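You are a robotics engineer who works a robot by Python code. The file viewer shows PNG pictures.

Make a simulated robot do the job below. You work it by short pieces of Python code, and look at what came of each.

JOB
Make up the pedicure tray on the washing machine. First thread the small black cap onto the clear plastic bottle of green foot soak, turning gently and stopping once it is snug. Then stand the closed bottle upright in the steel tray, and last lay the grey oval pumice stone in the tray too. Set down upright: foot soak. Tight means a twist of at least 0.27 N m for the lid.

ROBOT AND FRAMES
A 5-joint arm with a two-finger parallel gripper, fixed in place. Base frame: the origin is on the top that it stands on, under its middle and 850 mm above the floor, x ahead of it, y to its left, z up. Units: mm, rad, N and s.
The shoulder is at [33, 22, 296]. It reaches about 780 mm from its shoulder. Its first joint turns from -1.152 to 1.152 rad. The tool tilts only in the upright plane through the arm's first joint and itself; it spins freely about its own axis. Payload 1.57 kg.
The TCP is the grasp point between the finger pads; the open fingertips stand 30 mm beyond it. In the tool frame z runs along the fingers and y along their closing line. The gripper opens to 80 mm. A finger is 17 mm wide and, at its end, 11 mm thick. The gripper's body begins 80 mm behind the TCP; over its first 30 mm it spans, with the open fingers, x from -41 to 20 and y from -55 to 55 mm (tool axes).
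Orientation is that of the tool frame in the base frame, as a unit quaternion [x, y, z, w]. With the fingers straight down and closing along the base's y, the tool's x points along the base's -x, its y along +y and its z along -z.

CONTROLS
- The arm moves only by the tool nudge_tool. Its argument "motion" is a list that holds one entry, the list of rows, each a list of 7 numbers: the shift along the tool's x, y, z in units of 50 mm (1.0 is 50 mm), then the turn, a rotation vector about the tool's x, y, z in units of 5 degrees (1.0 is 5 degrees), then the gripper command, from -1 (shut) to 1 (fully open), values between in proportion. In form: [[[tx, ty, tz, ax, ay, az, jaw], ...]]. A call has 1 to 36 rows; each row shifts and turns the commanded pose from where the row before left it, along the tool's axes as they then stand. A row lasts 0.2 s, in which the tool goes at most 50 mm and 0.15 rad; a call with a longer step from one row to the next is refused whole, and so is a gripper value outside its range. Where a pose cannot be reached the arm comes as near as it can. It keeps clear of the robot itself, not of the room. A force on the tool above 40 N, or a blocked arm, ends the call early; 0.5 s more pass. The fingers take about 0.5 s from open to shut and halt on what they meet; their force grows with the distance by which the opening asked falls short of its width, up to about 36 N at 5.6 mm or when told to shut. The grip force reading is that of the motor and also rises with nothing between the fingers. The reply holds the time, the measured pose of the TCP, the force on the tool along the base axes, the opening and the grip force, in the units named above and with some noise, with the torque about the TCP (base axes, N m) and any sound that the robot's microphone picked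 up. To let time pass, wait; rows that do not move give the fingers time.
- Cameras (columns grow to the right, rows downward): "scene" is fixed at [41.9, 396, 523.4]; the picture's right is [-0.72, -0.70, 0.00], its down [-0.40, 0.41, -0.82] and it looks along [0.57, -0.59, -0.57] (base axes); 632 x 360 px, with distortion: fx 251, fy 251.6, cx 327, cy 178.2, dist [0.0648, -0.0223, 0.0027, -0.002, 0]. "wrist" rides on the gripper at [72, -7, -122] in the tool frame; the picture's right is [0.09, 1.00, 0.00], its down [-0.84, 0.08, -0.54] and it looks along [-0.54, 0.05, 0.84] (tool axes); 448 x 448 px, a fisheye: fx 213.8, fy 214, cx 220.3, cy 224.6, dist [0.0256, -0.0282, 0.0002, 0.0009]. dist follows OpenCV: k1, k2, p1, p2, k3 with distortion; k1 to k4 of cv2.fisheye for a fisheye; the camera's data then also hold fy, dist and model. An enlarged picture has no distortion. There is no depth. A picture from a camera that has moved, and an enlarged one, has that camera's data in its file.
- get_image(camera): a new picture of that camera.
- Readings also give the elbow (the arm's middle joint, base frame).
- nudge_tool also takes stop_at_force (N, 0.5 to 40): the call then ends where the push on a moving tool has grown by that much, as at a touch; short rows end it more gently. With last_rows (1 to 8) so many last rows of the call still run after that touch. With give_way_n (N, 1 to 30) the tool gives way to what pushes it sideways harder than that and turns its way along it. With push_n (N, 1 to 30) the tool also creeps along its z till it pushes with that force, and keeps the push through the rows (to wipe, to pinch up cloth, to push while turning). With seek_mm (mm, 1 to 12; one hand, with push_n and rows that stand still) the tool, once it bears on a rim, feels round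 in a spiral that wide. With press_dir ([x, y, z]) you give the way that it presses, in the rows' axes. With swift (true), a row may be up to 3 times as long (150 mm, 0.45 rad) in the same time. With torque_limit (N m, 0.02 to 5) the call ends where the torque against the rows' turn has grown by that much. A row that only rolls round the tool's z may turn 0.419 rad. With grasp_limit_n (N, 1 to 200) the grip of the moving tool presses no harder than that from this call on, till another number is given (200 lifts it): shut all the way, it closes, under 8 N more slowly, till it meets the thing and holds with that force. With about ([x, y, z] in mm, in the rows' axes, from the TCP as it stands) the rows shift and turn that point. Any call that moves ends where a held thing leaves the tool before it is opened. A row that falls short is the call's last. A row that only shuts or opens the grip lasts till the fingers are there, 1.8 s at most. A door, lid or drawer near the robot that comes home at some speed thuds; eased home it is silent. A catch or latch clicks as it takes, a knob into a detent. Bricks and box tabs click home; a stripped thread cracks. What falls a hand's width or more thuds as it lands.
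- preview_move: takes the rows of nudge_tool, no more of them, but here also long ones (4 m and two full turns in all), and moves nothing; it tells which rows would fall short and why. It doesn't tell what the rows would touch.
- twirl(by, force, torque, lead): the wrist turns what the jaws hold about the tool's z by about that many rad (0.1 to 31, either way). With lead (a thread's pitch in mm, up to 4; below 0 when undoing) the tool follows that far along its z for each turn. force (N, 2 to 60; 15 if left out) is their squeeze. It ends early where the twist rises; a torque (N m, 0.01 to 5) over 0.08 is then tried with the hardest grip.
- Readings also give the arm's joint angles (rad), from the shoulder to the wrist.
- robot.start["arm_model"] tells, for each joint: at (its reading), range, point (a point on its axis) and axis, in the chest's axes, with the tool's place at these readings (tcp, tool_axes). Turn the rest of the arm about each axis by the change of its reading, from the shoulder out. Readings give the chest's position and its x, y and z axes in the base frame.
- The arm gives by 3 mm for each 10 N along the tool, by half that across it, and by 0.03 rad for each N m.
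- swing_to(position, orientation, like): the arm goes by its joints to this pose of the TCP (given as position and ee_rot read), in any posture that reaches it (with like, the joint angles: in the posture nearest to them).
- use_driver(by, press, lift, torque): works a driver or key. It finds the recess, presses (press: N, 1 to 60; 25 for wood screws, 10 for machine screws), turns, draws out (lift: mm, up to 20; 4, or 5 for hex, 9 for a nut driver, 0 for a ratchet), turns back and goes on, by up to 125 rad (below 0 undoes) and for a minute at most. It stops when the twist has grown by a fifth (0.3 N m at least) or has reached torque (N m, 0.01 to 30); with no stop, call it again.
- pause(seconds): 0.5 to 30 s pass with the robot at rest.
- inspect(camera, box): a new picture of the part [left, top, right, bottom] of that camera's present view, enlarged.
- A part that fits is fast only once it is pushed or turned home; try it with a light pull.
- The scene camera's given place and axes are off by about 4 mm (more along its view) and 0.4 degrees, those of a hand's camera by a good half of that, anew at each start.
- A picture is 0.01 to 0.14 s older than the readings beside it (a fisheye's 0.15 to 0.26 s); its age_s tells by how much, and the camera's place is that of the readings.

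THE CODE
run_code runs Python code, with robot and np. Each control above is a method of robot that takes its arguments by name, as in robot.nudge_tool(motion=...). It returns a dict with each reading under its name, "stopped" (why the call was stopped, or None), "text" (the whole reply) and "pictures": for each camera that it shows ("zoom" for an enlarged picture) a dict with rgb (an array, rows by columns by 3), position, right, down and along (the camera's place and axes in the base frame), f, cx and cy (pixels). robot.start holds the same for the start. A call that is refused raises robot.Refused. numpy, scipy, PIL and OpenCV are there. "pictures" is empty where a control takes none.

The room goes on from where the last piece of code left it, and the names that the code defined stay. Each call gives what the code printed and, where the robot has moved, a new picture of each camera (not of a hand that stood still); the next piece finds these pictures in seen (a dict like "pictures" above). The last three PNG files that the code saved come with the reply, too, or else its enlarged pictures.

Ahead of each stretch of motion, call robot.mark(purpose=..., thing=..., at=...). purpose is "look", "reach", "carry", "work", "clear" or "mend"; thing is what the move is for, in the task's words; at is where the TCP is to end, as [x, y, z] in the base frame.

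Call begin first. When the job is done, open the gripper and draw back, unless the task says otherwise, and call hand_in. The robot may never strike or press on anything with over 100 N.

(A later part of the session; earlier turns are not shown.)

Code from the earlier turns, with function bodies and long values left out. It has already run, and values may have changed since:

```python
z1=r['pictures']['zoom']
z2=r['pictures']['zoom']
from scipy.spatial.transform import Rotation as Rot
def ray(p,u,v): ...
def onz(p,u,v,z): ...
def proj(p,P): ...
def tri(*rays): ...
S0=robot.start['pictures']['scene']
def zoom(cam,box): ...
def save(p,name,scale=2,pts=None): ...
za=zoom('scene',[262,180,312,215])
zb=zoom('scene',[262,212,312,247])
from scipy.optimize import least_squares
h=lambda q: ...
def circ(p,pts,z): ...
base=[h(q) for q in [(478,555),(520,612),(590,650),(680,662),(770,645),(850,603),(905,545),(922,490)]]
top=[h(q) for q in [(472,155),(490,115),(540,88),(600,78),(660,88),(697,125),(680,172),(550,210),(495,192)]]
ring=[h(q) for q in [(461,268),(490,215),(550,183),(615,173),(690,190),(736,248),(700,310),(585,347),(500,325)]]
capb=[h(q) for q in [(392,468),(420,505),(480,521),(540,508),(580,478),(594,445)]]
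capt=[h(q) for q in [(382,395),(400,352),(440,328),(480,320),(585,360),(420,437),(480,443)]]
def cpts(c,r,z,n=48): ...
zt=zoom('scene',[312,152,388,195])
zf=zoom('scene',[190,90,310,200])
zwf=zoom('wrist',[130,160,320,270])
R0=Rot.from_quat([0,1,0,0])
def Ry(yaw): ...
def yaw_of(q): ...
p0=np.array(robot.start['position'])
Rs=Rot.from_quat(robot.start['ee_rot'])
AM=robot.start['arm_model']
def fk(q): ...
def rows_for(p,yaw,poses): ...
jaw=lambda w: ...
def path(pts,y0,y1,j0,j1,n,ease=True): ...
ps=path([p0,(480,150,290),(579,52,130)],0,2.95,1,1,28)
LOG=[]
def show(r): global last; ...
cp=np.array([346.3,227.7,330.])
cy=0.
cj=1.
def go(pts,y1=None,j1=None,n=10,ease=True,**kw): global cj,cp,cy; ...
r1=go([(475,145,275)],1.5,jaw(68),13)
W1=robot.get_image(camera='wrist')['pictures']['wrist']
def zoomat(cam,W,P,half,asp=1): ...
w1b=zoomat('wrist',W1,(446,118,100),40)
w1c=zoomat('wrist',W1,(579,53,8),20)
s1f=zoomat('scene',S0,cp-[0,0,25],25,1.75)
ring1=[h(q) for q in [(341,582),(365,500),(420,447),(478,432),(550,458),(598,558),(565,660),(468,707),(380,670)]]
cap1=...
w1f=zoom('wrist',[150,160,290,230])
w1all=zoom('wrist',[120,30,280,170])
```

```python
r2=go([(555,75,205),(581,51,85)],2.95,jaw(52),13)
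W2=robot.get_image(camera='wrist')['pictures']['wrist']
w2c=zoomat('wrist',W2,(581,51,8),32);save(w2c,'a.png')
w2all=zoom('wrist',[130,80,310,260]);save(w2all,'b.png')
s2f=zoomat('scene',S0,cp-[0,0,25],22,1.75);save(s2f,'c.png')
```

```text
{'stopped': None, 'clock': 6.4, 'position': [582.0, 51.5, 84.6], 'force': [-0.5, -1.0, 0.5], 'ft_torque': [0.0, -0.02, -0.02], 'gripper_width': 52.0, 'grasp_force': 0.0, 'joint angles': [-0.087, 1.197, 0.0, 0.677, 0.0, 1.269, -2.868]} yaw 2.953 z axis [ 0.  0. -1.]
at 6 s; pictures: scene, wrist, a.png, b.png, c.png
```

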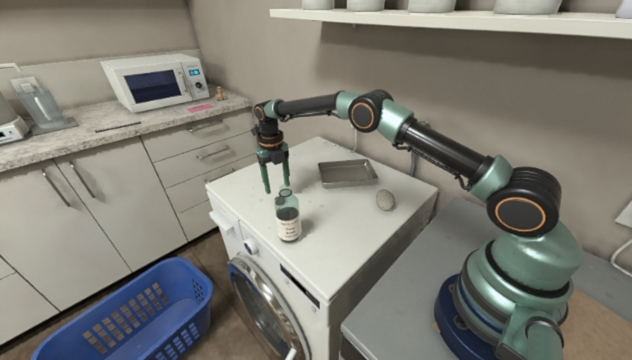

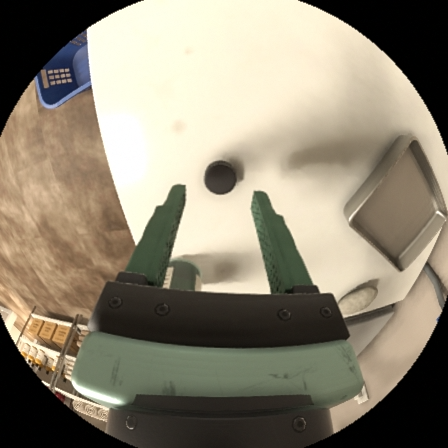

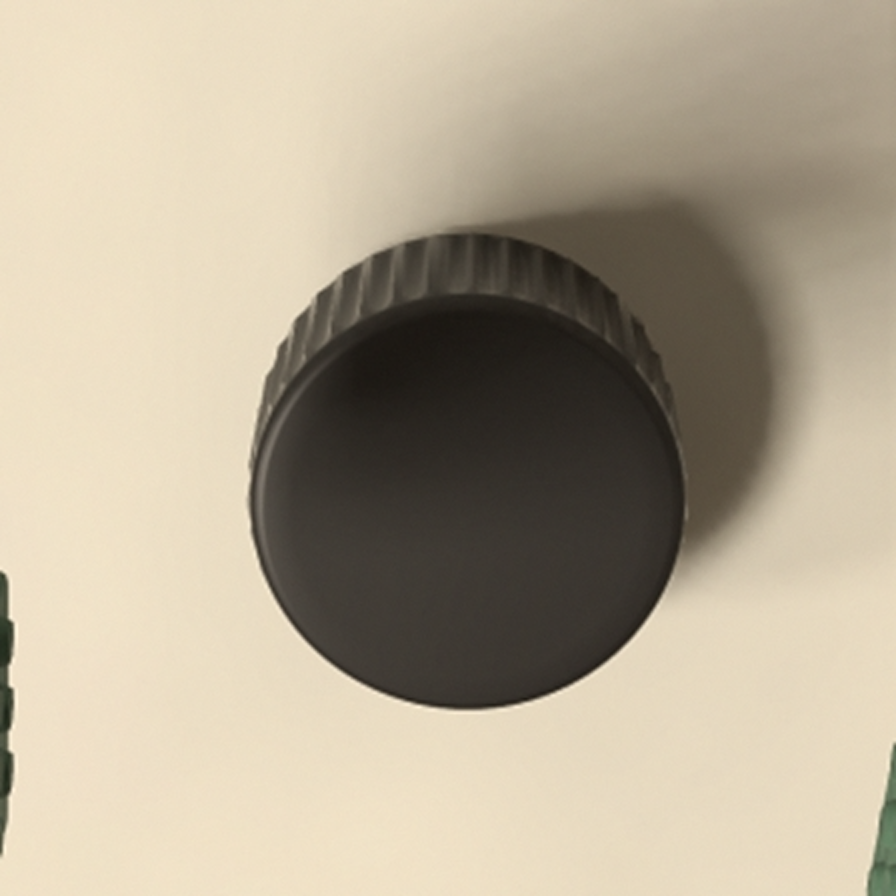

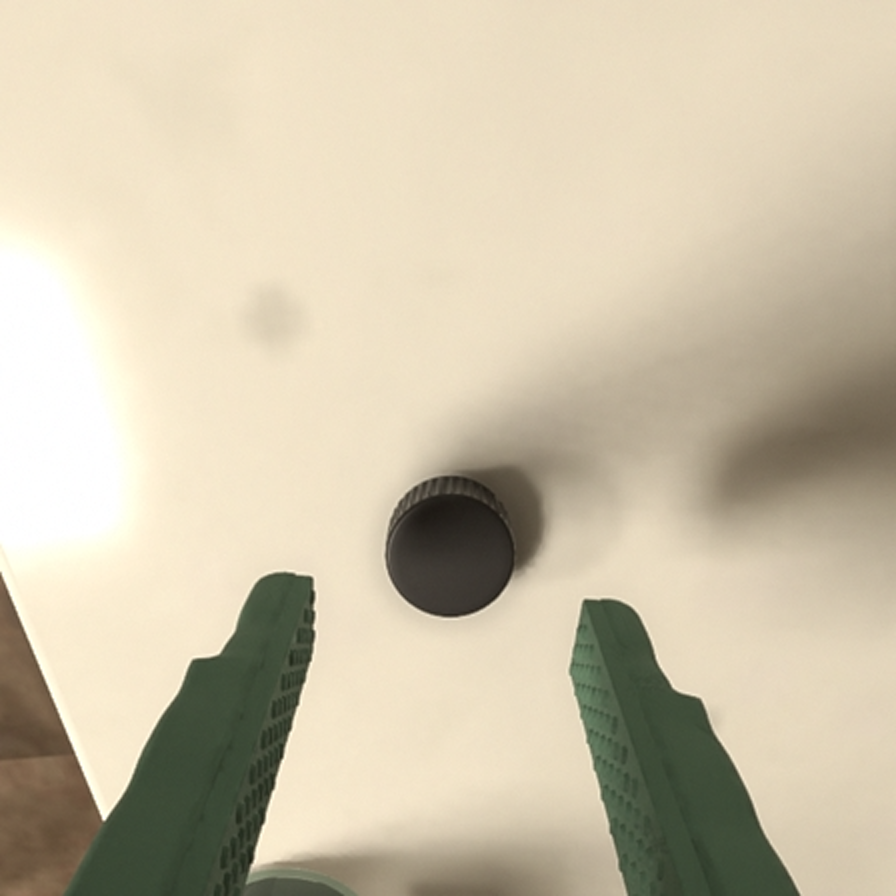

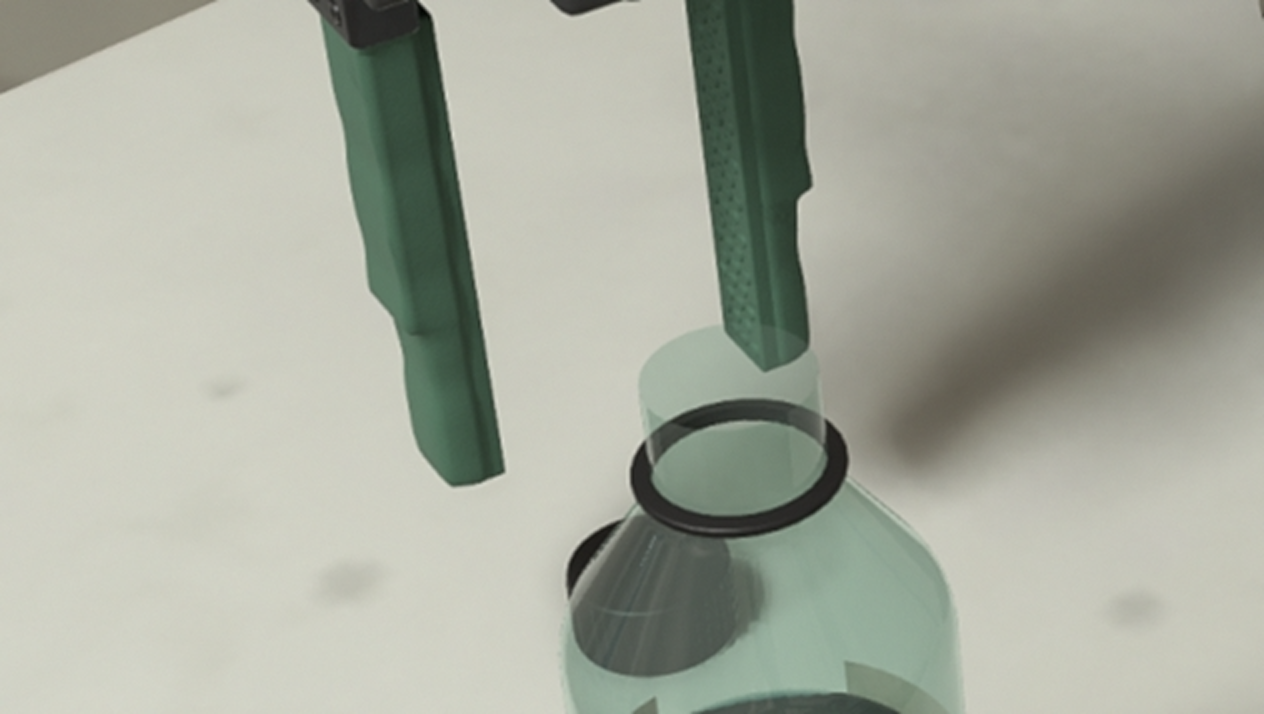

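```python
H=lambda L:[h(q) for q in L]
cap2=H([(251,508),(280,405),(360,322),(470,293),(580,323),(660,410),(686,505),(660,600),(580,682),(470,711),(360,683),(280,605)])
cap2b=H([(275,355),(315,295),(375,254),(465,232),(550,250),(615,293),(658,352)])
cap1b=H([(560,362),(600,420),(625,510),(612,595),(560,648),(505,660)])
base0=H([(495,280),(545,267),(610,282),(665,325),(690,375),(696,415)])
ring0=H([(282,668),(305,638),(345,622)])
poses=[robot.start,r1,r2]
def corr(p,kind,x,k=None):
    q=dict(p)
    if kind=='s':
        dR=Rot.from_rotvec(x['sr']);q['position']=np.array(p['position'])+x['st']
    else:
        Rt=Rot.from_quat(poses[k]['ee_rot']);pt=np.array(poses[k]['position'])
        N=Rot.from_rotvec(x['pr%d'%k])
        dR=N*Rot.from_rotvec(Rt.apply(x['wr']))
        q['position']=pt+x['pt%d'%k]+N.apply(np.array(p['position'])-pt+Rt.apply(x['wt']))
    for a in('right','down','along'):q[a]=dR.apply(p[a])
    return q
def toolpt(x,k,t):
    return np.array(poses[k]['position'])+x['pt%d'%k]+(Rot.from_rotvec(x['pr%d'%k])*Rot.from_quat(poses[k]['ee_rot'])).apply(t)
PR={'sr':([0,0,0],.005),'st':([0,0,0],3.5),'wr':([0,0,0],.003),'wt':([0,0,0],2.),'tz':([0],10),'cap':([580,52],50),'capr':([15.5],5),'caph':([15],5),'bot':([446,120],50),'botr':([30],5),'ringz':([147],20),'ringr':([16],5),'topz':([164],20),'topr':([13],5),'fw':([8.],1),'fg':([.5],1),'fz':([30],.7),
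 'A':([515,135],50),'B':([640,90],50),'C':([520,-20],50),'D':([480,-30],50)}
for k in range(3):PR['pt%d'%k]=([0,0,0],.4);PR['pr%d'%k]=([0,0,0],.0015)
TIPS=[(zf,'s',0,[(1,-1,849,502),(-1,-1,808,478),(1,1,557,643)]),(s1f,'s',1,[(1,-1,541,323),(-1,-1,448,352),(-1,1,677,524)]),(s2f,'s',2,[(-1,1,765,372),(1,1,725,333),(-1,-1,505,472)]),
 (zwf,'w',0,[(1,-1,196,317),(1,1,643,355),(-1,1,627,433)]),(w1f,'w',1,[(1,-1,182,392),(1,1,711,437),(-1,1,689,543),(-1,-1,186,500)]),(w2all,'w',2,[(1,-1,313,577),(1,1,584,600),(-1,1,570,668)])]
SP=[('A',zb,'s',0,h((272,320))),('A',z2,'w',0,(331,333)),('A',w1b,'w',1,h((28,520))),('B',za,'s',0,h((108,402))),('B',w1c,'w',1,h((95,822))),('B',w2all,'w',2,h((272,317))),('C',za,'s',0,h((1095,437))),('C',w1all,'w',1,h((474,328))),('C',z2,'w',0,(6,313)),('D',z1,'s',0,(445,160)),('D',w1all,'w',1,h((586,288)))]
cT=lambda x:(x['cap'],x['capr'][0],x['tz'][0]+x['caph'][0]);cB=lambda x:(x['cap'],x['capr'][0],x['tz'][0])
bB=lambda x:(x['bot'],x['botr'][0],x['tz'][0]+1);bR=lambda x:(x['bot'],x['ringr'][0],x['ringz'][0]);bT=lambda x:(x['bot'],x['topr'][0],x['topz'][0])
CI=[(za,'s',0,capt,cT),(za,'s',0,capb,cB),(w1c,'w',1,cap1,cT),(w1c,'w',1,cap1b,cB),(w2c,'w',2,cap2,cT),(w2c,'w',2,cap2b,cB),(zb,'s',0,base,bB),(z2,'w',0,base0,bB),(za,'s',0,ring,bR),(w1b,'w',1,ring1,bR),(z2,'w',0,ring0,bR),(za,'s',0,top,bT)]
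def unpack(v):
    x={};i=0
    for k,(m,s) in PR.items():x[k]=v[i:i+len(m)];i+=len(m)
    return x
def res(v):
    x=unpack(v);o=[]
    for k,(m,s) in PR.items():o+=list((x[k]-m)/s)
    for p,kind,k,L in TIPS:
        q=corr(p,kind,x,k)
        for a,b,u,w in L:
            P=toolpt(x,k,[a*x['fw'][0],b*(poses[k]['gripper_width']/2+x['fg'][0]),x['fz'][0]]);oo,d=ray(q,*h((u,w)));o+=list(np.cross(P-oo,d)/.4)
    for n,p,kind,k,uv in SP:
        oo,d=ray(corr(p,kind,x,k),*uv);o+=list(np.cross(np.r_[x[n],x['tz']]-oo,d)/.8)
    for p,kind,k,pts,f in CI:
        q=corr(p,kind,x,k);c,rr,z=f(x)
        o+=[(np.linalg.norm(onz(q,*uv,z)[:2]-c)-rr)/.4 for uv in pts]
    return np.array(o)
def solve():
    s=least_squares(res,np.concatenate([np.array(m,float) for m,_ in PR.values()]),x_scale=np.concatenate([np.full(len(m),min(sg,1)) for m,sg in PR.values()]))
    sd=unpack(np.sqrt(np.diag(np.linalg.inv(s.jac.T@s.jac))));x=unpack(s.x)
    for k in x:print(k,x[k],sd[k])
    print('rms',np.sqrt(np.mean(s.fun**2)),np.abs(s.fun).max());return x
X=solve()
w2t=zoom('wrist',[335,125,448,280]);save(w2t,'a.png')
```

```text
sr [-0.004 -0.    -0.001] [0.001 0.001 0.002]
st [-0.388 -3.061  0.211] [1.429 1.052 1.189]
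wr [-0.003 -0.     0.002] [0.001 0.002 0.002]
wt [ 0.791 -0.034 -2.356] [0.462 0.336 0.869]
tz [-0.003] [0.869]
cap [580.384  50.183] [0.375 0.375]
capr [15.745] [0.078]
caph [15.035] [0.273]
bot [445.536 118.077] [0.34  0.296]
botr [29.61] [0.232]
ringz [150.445] [0.739]
ringr [16.121] [0.102]
topz [167.181] [0.734]
topr [12.98] [0.143]
fw [8.027] [0.116]
fg [0.957] [0.156]
fz [30.302] [0.653]
A [513.415 138.29 ] [0.629 0.571]
B [635.04   84.884] [0.682 0.612]
C [516.467 -19.114] [0.669 0.685]
D [474.046 -30.958] [0.75 0.81]
pt0 [-0.3   -0.125  0.064] [0.355 0.34  0.353]
pr0 [ 0.001 -0.     0.   ] [0.001 0.001 0.001]
pt1 [ 0.448  0.125 -0.199] [0.313 0.294 0.319]
pr1 [-0.     0.    -0.001] [0.001 0.001 0.001]
pt2 [-0.142  0.04   0.13 ] [0.349 0.345 0.368]
pr2 [0. 0. 0.] [0.001 0.001 0.001]
rms 0.5858801672209211 3.0815795632188703
at 6 s; pictures: a.png
```

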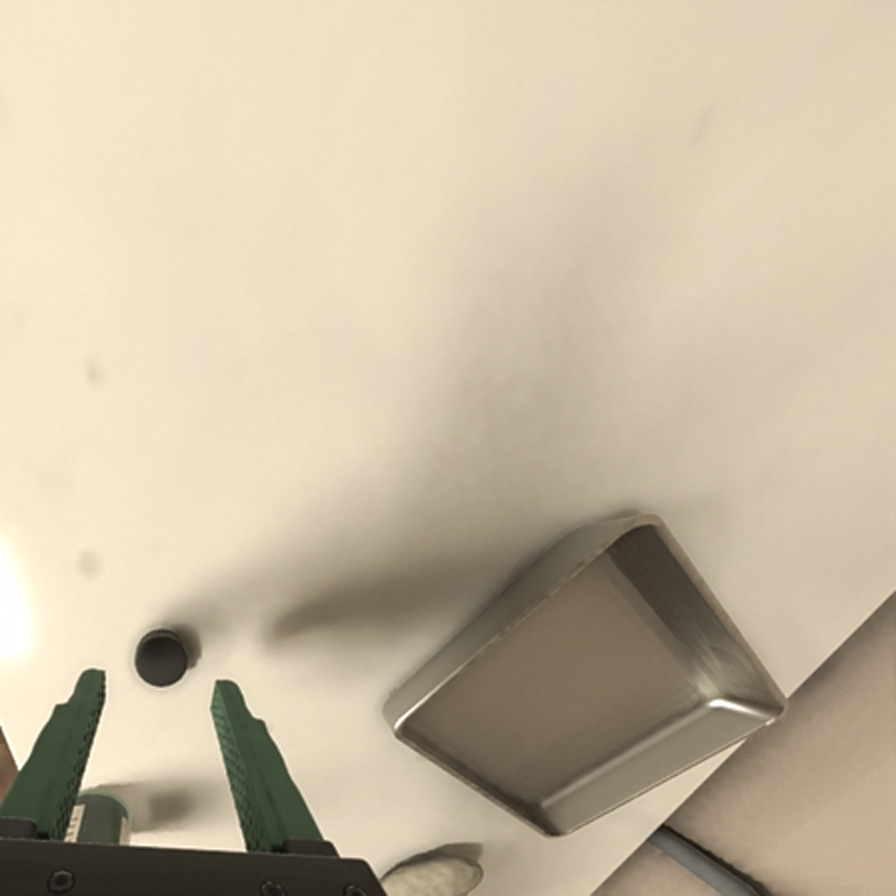

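```python
cp=np.array([581.7,51.4,84.8])   # best estimate of where the hand stands
r=go([(580.4,50.2,32.8)],n=5)
r3=robot.nudge_tool(motion=[[[0,0,0,0,0,0,-1]]]);cj=-1;show(r3)
W3=robot.get_image(camera='wrist')['pictures']['wrist']
w3c=zoomat('wrist',W3,(580.4,50.2,8),40);save(w3c,'a.png')
s3f=zoomat('scene',S0,cp-[0,0,20],18,1.75);save(s3f,'c.png')
```

```text
{'stopped': None, 'clock': 7.8, 'position': [579.3, 50.3, 33.5], 'force': [0.4, -0.5, 0.6], 'ft_torque': [-0.05, 0.01, 0.02], 'gripper_width': 52.0, 'grasp_force': 0.0, 'joint angles': [-0.086, 1.295, 0.0, 0.674, 0.0, 1.176, -2.868]} yaw 2.953 z axis [-0.002  0.    -1.   ]
{'stopped': None, 'clock': 9.0, 'position': [579.3, 50.3, 33.5], 'force': [0.3, -0.5, 0.4], 'ft_torque': [0.03, 0.01, -0.03], 'gripper_width': 30.1, 'grasp_force': 35.8, 'joint angles': [-0.086, 1.295, 0.0, 0.674, 0.0, 1.175, -2.868]} yaw 2.953 z axis [-0.002  0.    -1.   ]
at 9 s; pictures: scene, wrist, a.png, c.png
```

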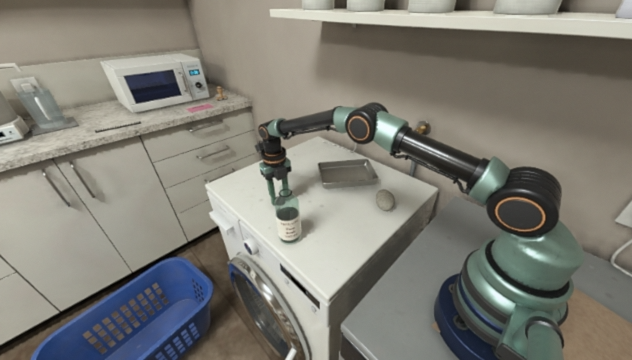

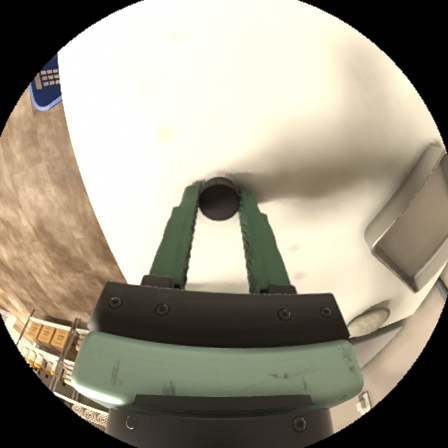

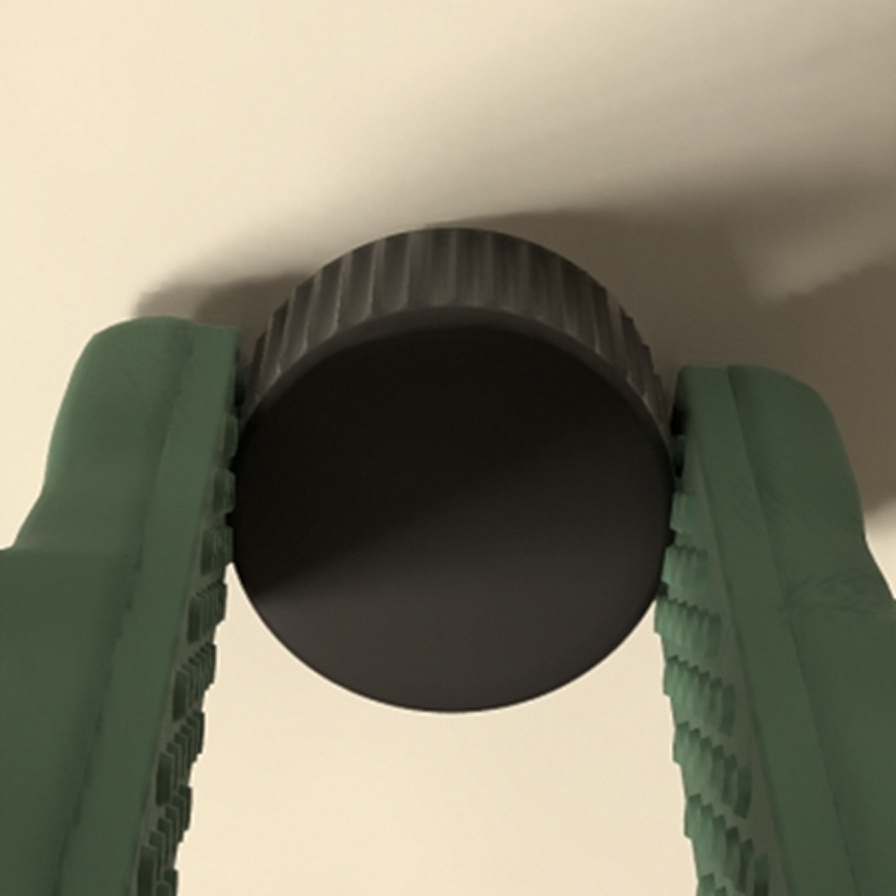

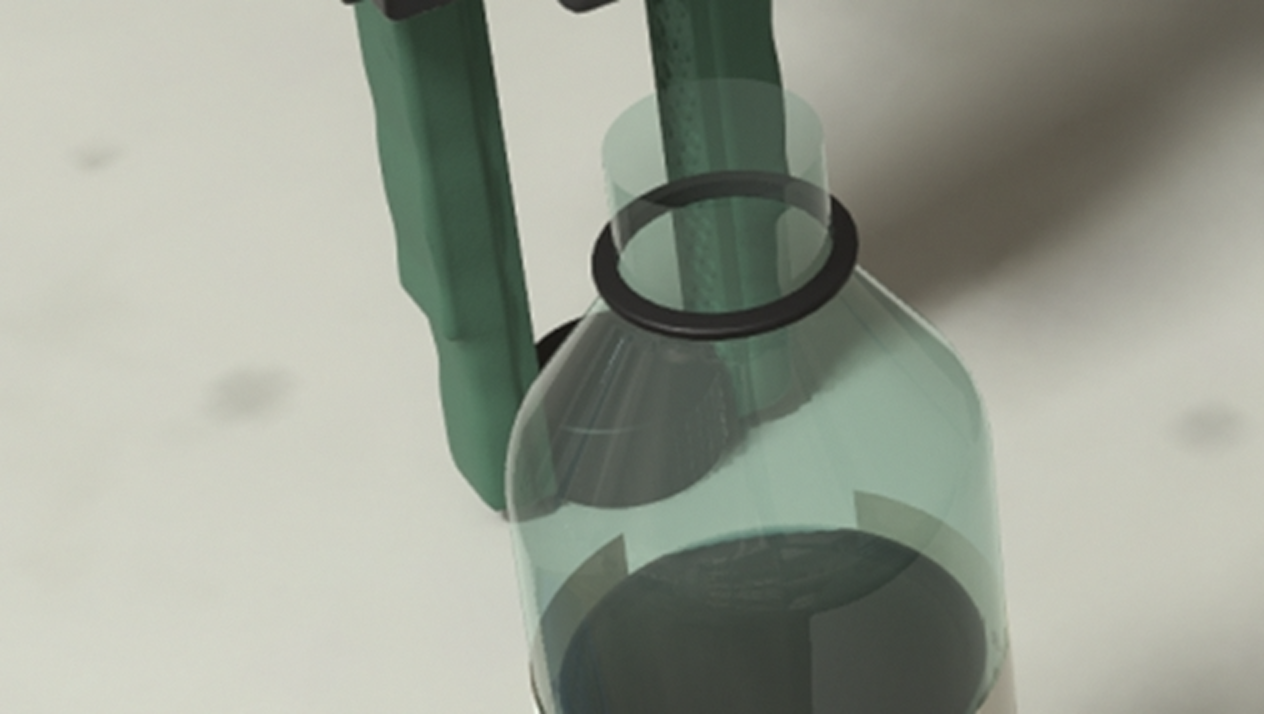

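```python
cap3=H([(229,510),(255,415),(340,335),(455,305),(570,335),(650,415),(673,505),(645,610),(560,688),(450,713),(340,686),(258,608)])
cap3b=H([(265,335),(310,275),(380,238),(450,227),(530,240),(600,283),(645,345)])
poses.append(r3);PR['pt3']=([0,0,0],.4);PR['pr3']=([0,0,0],.0015)
TIPS.append((w3c,'w',3,[(1,-1,238,327),(1,1,680,366)]))
CI+=[(w3c,'w',3,cap3,cT),(w3c,'w',3,cap3b,cB)]
X=solve()
q=corr(w3c,'w',X,3)
c,_=circ(q,cap3,X['tz'][0]+X['caph'][0]);cb,_=circ(q,cap3b,X['tz'][0]);print(c,cb)
R3=Rot.from_rotvec(X['pr3'])*Rot.from_quat(r3['ee_rot'])
print('cap top in tool',R3.inv().apply(np.r_[c[:2],X['tz']+X['caph']]-toolpt(X,3,[0,0,0])))
for rr in poses: print(np.array(rr['position'])-fk(rr['joint angles'])[0])
```

```text
sr [-0.004 -0.    -0.002] [0.001 0.001 0.002]
st [-0.107 -2.98   0.095] [1.35  1.005 1.164]
wr [-0.004 -0.     0.002] [0.001 0.002 0.002]
wt [ 0.812 -0.125 -2.372] [0.44  0.321 0.834]
tz [0.152] [0.822]
cap [580.052  50.123] [0.299 0.288]
capr [15.711] [0.073]
caph [15.062] [0.259]
bot [445.401 118.03 ] [0.326 0.272]
botr [29.617] [0.231]
ringz [150.493] [0.729]
ringr [16.116] [0.1]
topz [167.221] [0.726]
topr [12.974] [0.142]
fw [8.049] [0.111]
fg [0.95] [0.14]
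fz [30.299] [0.652]
A [513.209 138.217] [0.614 0.552]
B [634.711  84.781] [0.629 0.571]
C [516.181 -19.112] [0.641 0.63 ]
D [473.764 -30.943] [0.727 0.755]
pt0 [-0.32  -0.144  0.052] [0.354 0.339 0.353]
pr0 [ 0. -0.  0.] [0.001 0.001 0.001]
pt1 [ 0.348  0.058 -0.216] [0.307 0.284 0.317]
pr1 [-0.     0.    -0.001] [0.001 0.001 0.001]
pt2 [-0.44  -0.033  0.237] [0.286 0.279 0.339]
pr2 [ 0.  0. -0.] [0.001 0.001 0.001]
pt3 [ 0.414  0.159 -0.077] [0.306 0.281 0.369]
pr3 [ 0. -0.  0.] [0.001 0.001 0.001]
rms 0.5716440977492661 3.1435336714322837
[580.018  50.105  15.642] [580.135  50.086  15.605]
cap top in tool [ 0.398  0.29  18.208]
[0.918 1.345 1.018]
[ 0.752 -0.329  0.499]
[ 0.346  0.739 -0.648]
[-0.289  0.304  0.66 ]
at 9 s; pictures: none, as the robot has not moved
```

```python
cp=np.array([579.7,50.1,33.2])
robot.mark(purpose='carry',thing='small black cap',at=[445.4,118,192])
r4=go([(574,53,125),(530,75,208),(470,106,226),(445.2,118.2,208)],3.18,n=12)
W4=robot.get_image(camera='wrist')['pictures']['wrist']
w4c=zoomat('wrist',W4,(445.4,118,168),45);save(w4c,'a.png')
s4f=zoomat('scene',S0,(445.4,118,170),18,1.75);save(s4f,'c.png')
```

```text
{'stopped': None, 'clock': 11.8, 'position': [444.8, 119.3, 208.2], 'force': [-0.1, 0.0, 0.5], 'ft_torque': [0.01, 0.0, 0.0], 'gripper_width': 30.1, 'grasp_force': 36.3, 'joint angles': [-0.26, 0.447, 0.0, 1.522, 0.0, 1.175, -2.92]} yaw -3.102 z axis [ 0.002  0.    -1.   ]
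at 12 s; pictures: scene, wrist, a.png, c.png
```

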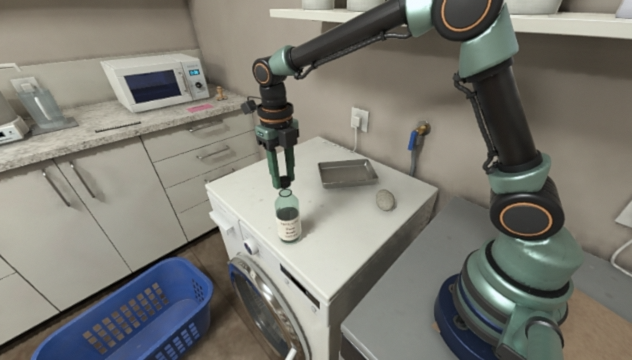

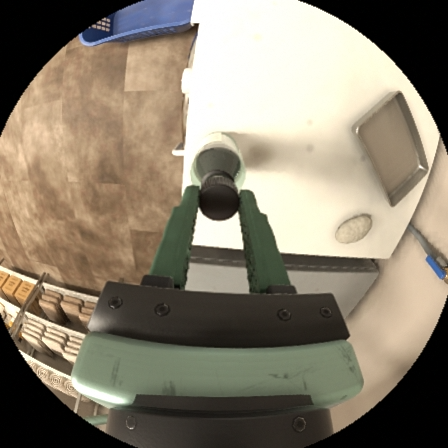

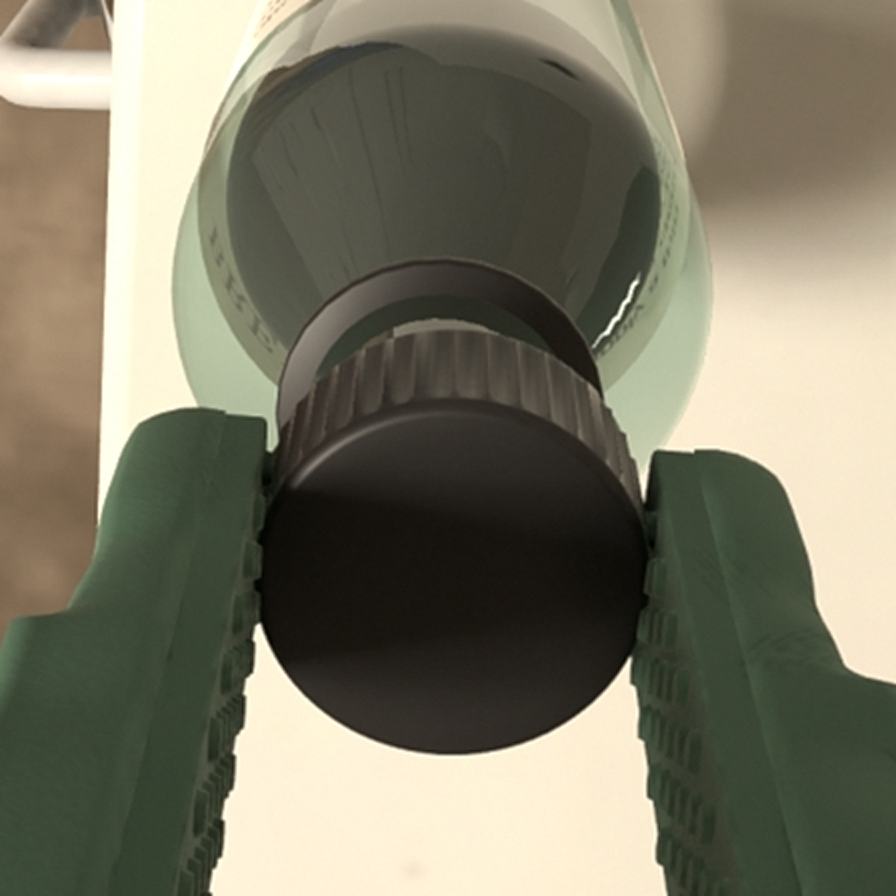

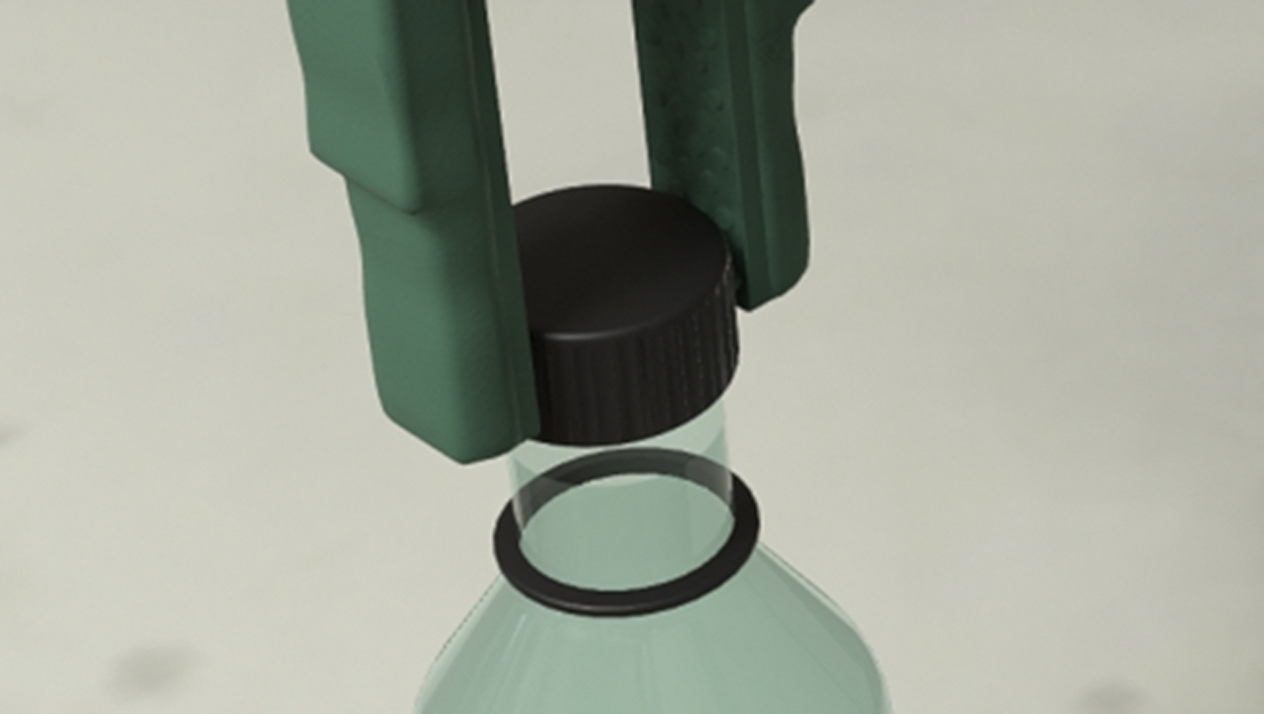

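```python
ring4=H([(277,400),(295,340),(350,284),(435,259),(510,274),(570,320),(600,380)])
cap4=H([(258,572),(280,490),(355,420),(455,397),(555,424),(625,490),(648,570),(625,660),(550,730),(453,754),(355,729),(284,660)])
cap4s=H([(515,206),(560,189),(610,184),(680,197),(722,228),(600,339),(670,322)])
cap4sb=H([(545,442),(600,445),(660,433),(710,403),(738,360)])
poses.append(r4);PR['pt4']=([0,0,0],.4);PR['pr4']=([0,0,0],.0015);PR['cap4']=([445,118,175],20)
TIPS+=[(w4c,'w',4,[(1,-1,266,419),(1,1,653,451)]),(s4f,'s',4,[(-1,1,749,311),(-1,-1,541,433)])]
c4T=lambda x:(x['cap4'][:2],x['capr'][0],x['cap4'][2]+x['caph'][0]);c4B=lambda x:(x['cap4'][:2],x['capr'][0],x['cap4'][2])
CI+=[(w4c,'w',4,ring4,bR),(w4c,'w',4,cap4,c4T),(s4f,'s',4,cap4s,c4T),(s4f,'s',4,cap4sb,c4B)]
X=solve()
w4s=zoom('wrist',[325,200,385,260]);save(w4s,'a.png')
w4t=zoom('wrist',[350,85,432,210]);save(w4t,'b.png')
```

```text
sr [-0.004  0.    -0.001] [0.001 0.001 0.002]
st [-1.348 -2.259  1.016] [1.251 0.964 1.127]
wr [-0.005  0.     0.002] [0.001 0.002 0.002]
wt [ 1.163 -0.508 -3.039] [0.413 0.309 0.805]
tz [-0.259] [0.798]
cap [579.755  50.226] [0.285 0.275]
capr [15.798] [0.064]
caph [15.079] [0.182]
bot [444.574 118.365] [0.263 0.235]
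botr [29.477] [0.223]
ringz [150.731] [0.713]
ringr [16.056] [0.094]
topz [167.437] [0.712]
topr [12.996] [0.141]
fw [8.136] [0.105]
fg [1.06] [0.121]
fz [30.427] [0.65]
A [512.671 138.534] [0.596 0.542]
B [634.566  85.008] [0.621 0.566]
C [515.652 -19.123] [0.622 0.613]
D [473.162 -31.087] [0.71  0.738]
pt0 [-0.413 -0.034  0.052] [0.345 0.325 0.342]
pr0 [0.001 0.001 0.   ] [0.001 0.001 0.001]
pt1 [-0.233  0.492  0.125] [0.284 0.263 0.296]
pr1 [ 0.001  0.    -0.001] [0.001 0.001 0.001]
pt2 [-0.765  0.029  0.171] [0.276 0.271 0.327]
pr2 [ 0.     0.001 -0.   ] [0.001 0.001 0.001]
pt3 [ 0.204  0.117 -0.054] [0.302 0.271 0.367]
pr3 [ 0. -0.  0.] [0.001 0.001 0.001]
pt4 [ 1.225 -0.575 -0.309] [0.276 0.246 0.294]
pr4 [-0.    -0.001  0.   ] [0.001 0.001 0.001]
cap4 [446.461 117.61  173.861] [0.301 0.273 0.724]
rms 0.6722006175964581 3.2207904551179922
at 12 s; pictures: a.png, b.png
```

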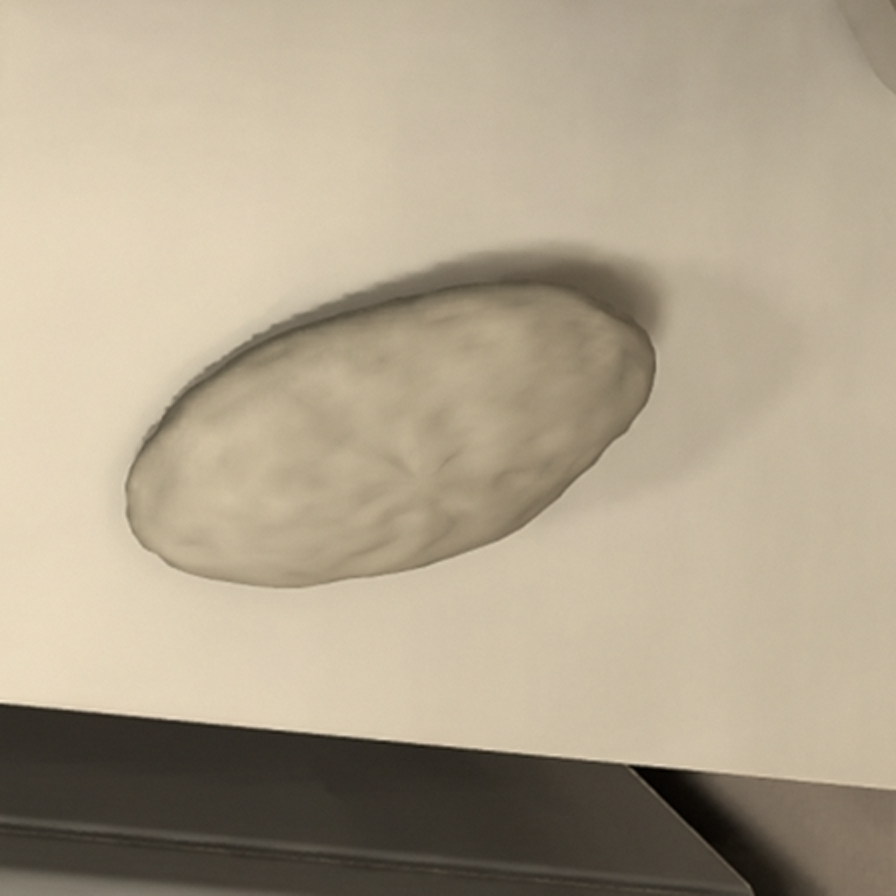

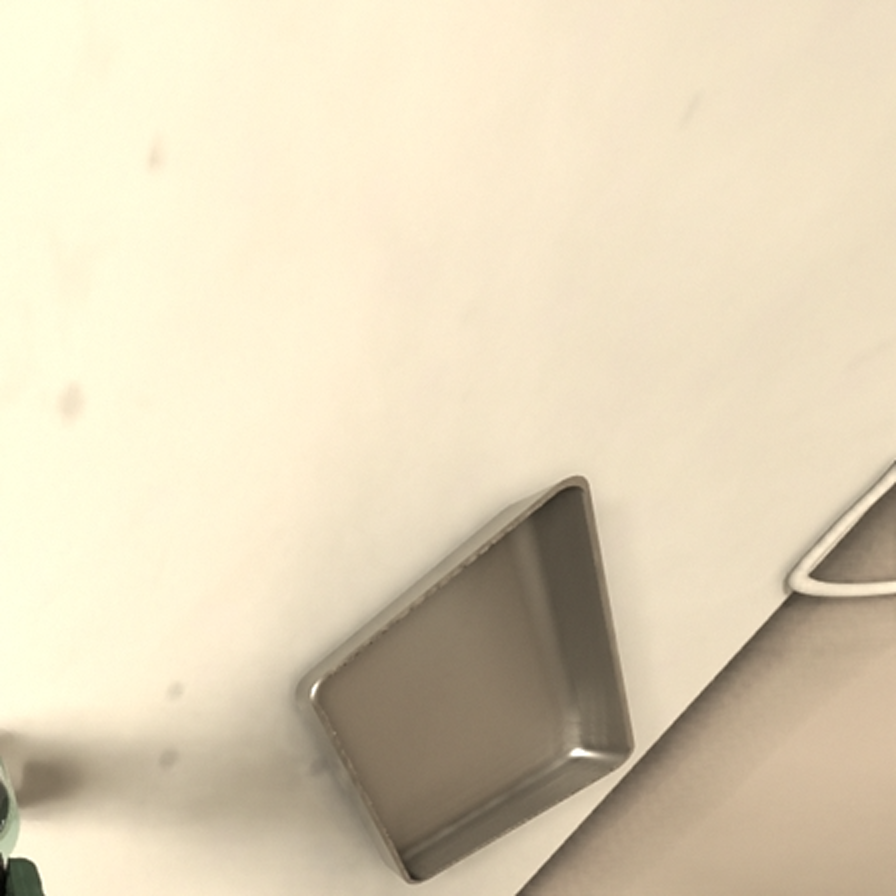

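```python
from scipy.ndimage import map_coordinates,gaussian_filter
def edges(p,q,c,r,z,angs,w=5):
    g=gaussian_filter(p['rgb'].astype(float).mean(2),.7);out=[]
    cc=proj(q,[c[0],c[1],z])[0]
    for a in np.radians(angs):
        P=lambda a:proj(q,[c[0]+r*np.cos(a),c[1]+r*np.sin(a),z])[0]
        t=P(a+.01)-P(a-.01);n=np.array([t[1],-t[0]]);n/=np.linalg.norm(n)
        if n@(P(a)-cc)<0:n=-n
        s=np.arange(-w,w,.1);pts=P(a)+s[:,None]*n
        v=map_coordinates(g,[pts[:,1],pts[:,0]],order=3);d=np.gradient(v);out.append(pts[np.argmax(d)])
    return np.array(out)
qs=corr(s4f,'s',X);qw=corr(w4c,'w',X,4)
e1=edges(s4f,qs,*bR(X),np.arange(0,360,8));e2=edges(w4c,qw,*bR(X),np.arange(-75,85,6))
e3=edges(s4f,qs,*c4T(X),np.arange(-55,10,6));e4=edges(s4f,qs,*c4B(X),np.arange(125,235,6));e5=edges(w4c,qw,*c4T(X),np.arange(110,250,6))
save(s4f,'a.png',2,np.vstack([e1,e3,e4]));save(w4c,'b.png',2,np.vstack([e2,e5,proj(qw,cpts(*bT(X))),proj(qw,cpts(*c4B(X)))]))
def f(v):
    o=[np.linalg.norm(onz(qs,*u,v[2])[:2]-v[:2])-v[3] for u in e1]+[np.linalg.norm(onz(qw,*u,v[2])[:2]-v[:2])-v[4] for u in e2]
    return o
s=least_squares(f,[445,118,150,16,16]);print('ring',s.x,np.abs(s.fun).max())
def f(v):
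    return [np.linalg.norm(onz(qs,*u,v[2]+v[4])[:2]-v[:2])-v[3] for u in e3]+[np.linalg.norm(onz(qs,*u,v[2])[:2]-v[:2])-v[3] for u in e4]+[np.linalg.norm(onz(qw,*u,v[2]+v[4])[:2]-v[:2])-v[3] for u in list(e5)+cap4]
s=least_squares(f,[445,118,174,16,15]);print('cap',s.x,np.abs(s.fun).max())
```

```text
ring [444.548 118.678 150.532  16.432  15.713] 0.4776145037096988
cap [446.414 117.681 173.687  15.734  15.566] 0.9253168182230738
at 12 s; pictures: a.png, b.png
```

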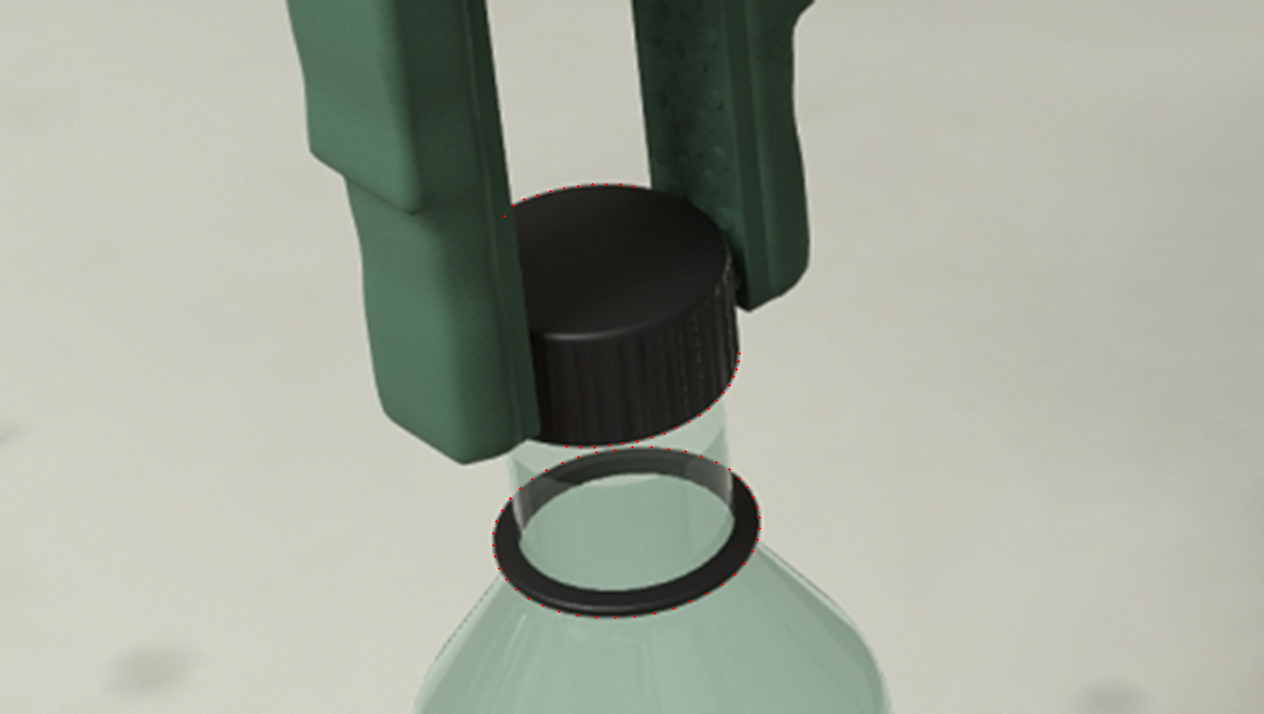

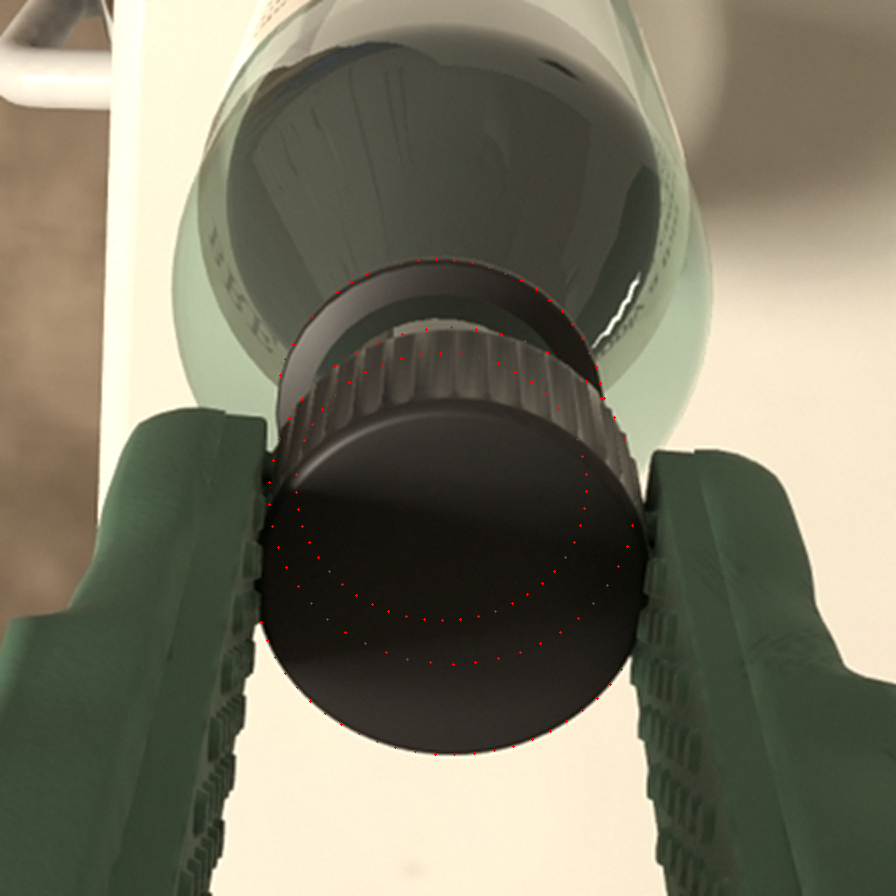

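```python
tgt=cp+[-1.6,.9,0]
ps=[(cp+[-1.2,.7,-1.2],cy,-1),(tgt+[0,0,-3],cy,-1)]+[(tgt+[0,0,-3-1.4*i],cy,-1) for i in range(1,15)]
r5=robot.nudge_tool(motion=[rows_for(cp,cy,ps)],stop_at_force=3);show(r5);print(r5['text'])
cp=np.r_[tgt[:2],r5['position'][2]]
w5c=zoomat('wrist',W4,(445.4,118,168),45);save(w5c,'a.png')
s5f=zoomat('scene',S0,(445.4,118,170),18,1.75);save(s5f,'c.png')
```

```text
{'stopped': "stopped in row 7: the force on the tool changed by as much as was asked; the commanded pose now lies on the row's line, as far along as the tool got", 'clock': 13.7, 'position': [443.6, 118.8, 201.5], 'force': [0.5, -0.8, 0.8], 'ft_torque': [-0.04, -0.02, -0.02], 'gripper_width': 30.1, 'grasp_force': 35.3, 'joint angles': [-0.262, 0.452, 0.0, 1.539, 0.0, 1.152, -2.918]} yaw -3.104 z axis [ 0.002  0.    -1.   ]
clock: 13.7
position: [443.6, 118.8, 201.5]
ee_rot: [1.0, 0.019, 0.001, 0.0]
force: [0.5, -0.8, 0.8]
ft_torque: [-0.04, -0.02, -0.02]
gripper_width: 30.1
grasp_force: 35.3
joint angles: [-0.262, 0.452, 0.0, 1.539, 0.0, 1.152, -2.918]
elbow: [165.6, 44.1, 517.7]
joints allow a turn about the tool's z of: [5.934, 0.0]
chest position: [-0.3, 0.4, 295.5]
chest axes: [[1.0, 0.0, 0.0], [0.0, 1.0, 0.0], [0.0, 0.0, 1.0]]
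stopped in row 7: the force on the tool changed by as much as was asked; the commanded pose now lies on the row's line, as far along as the tool got
at 14 s; pictures: scene, wrist, a.png, c.png
```

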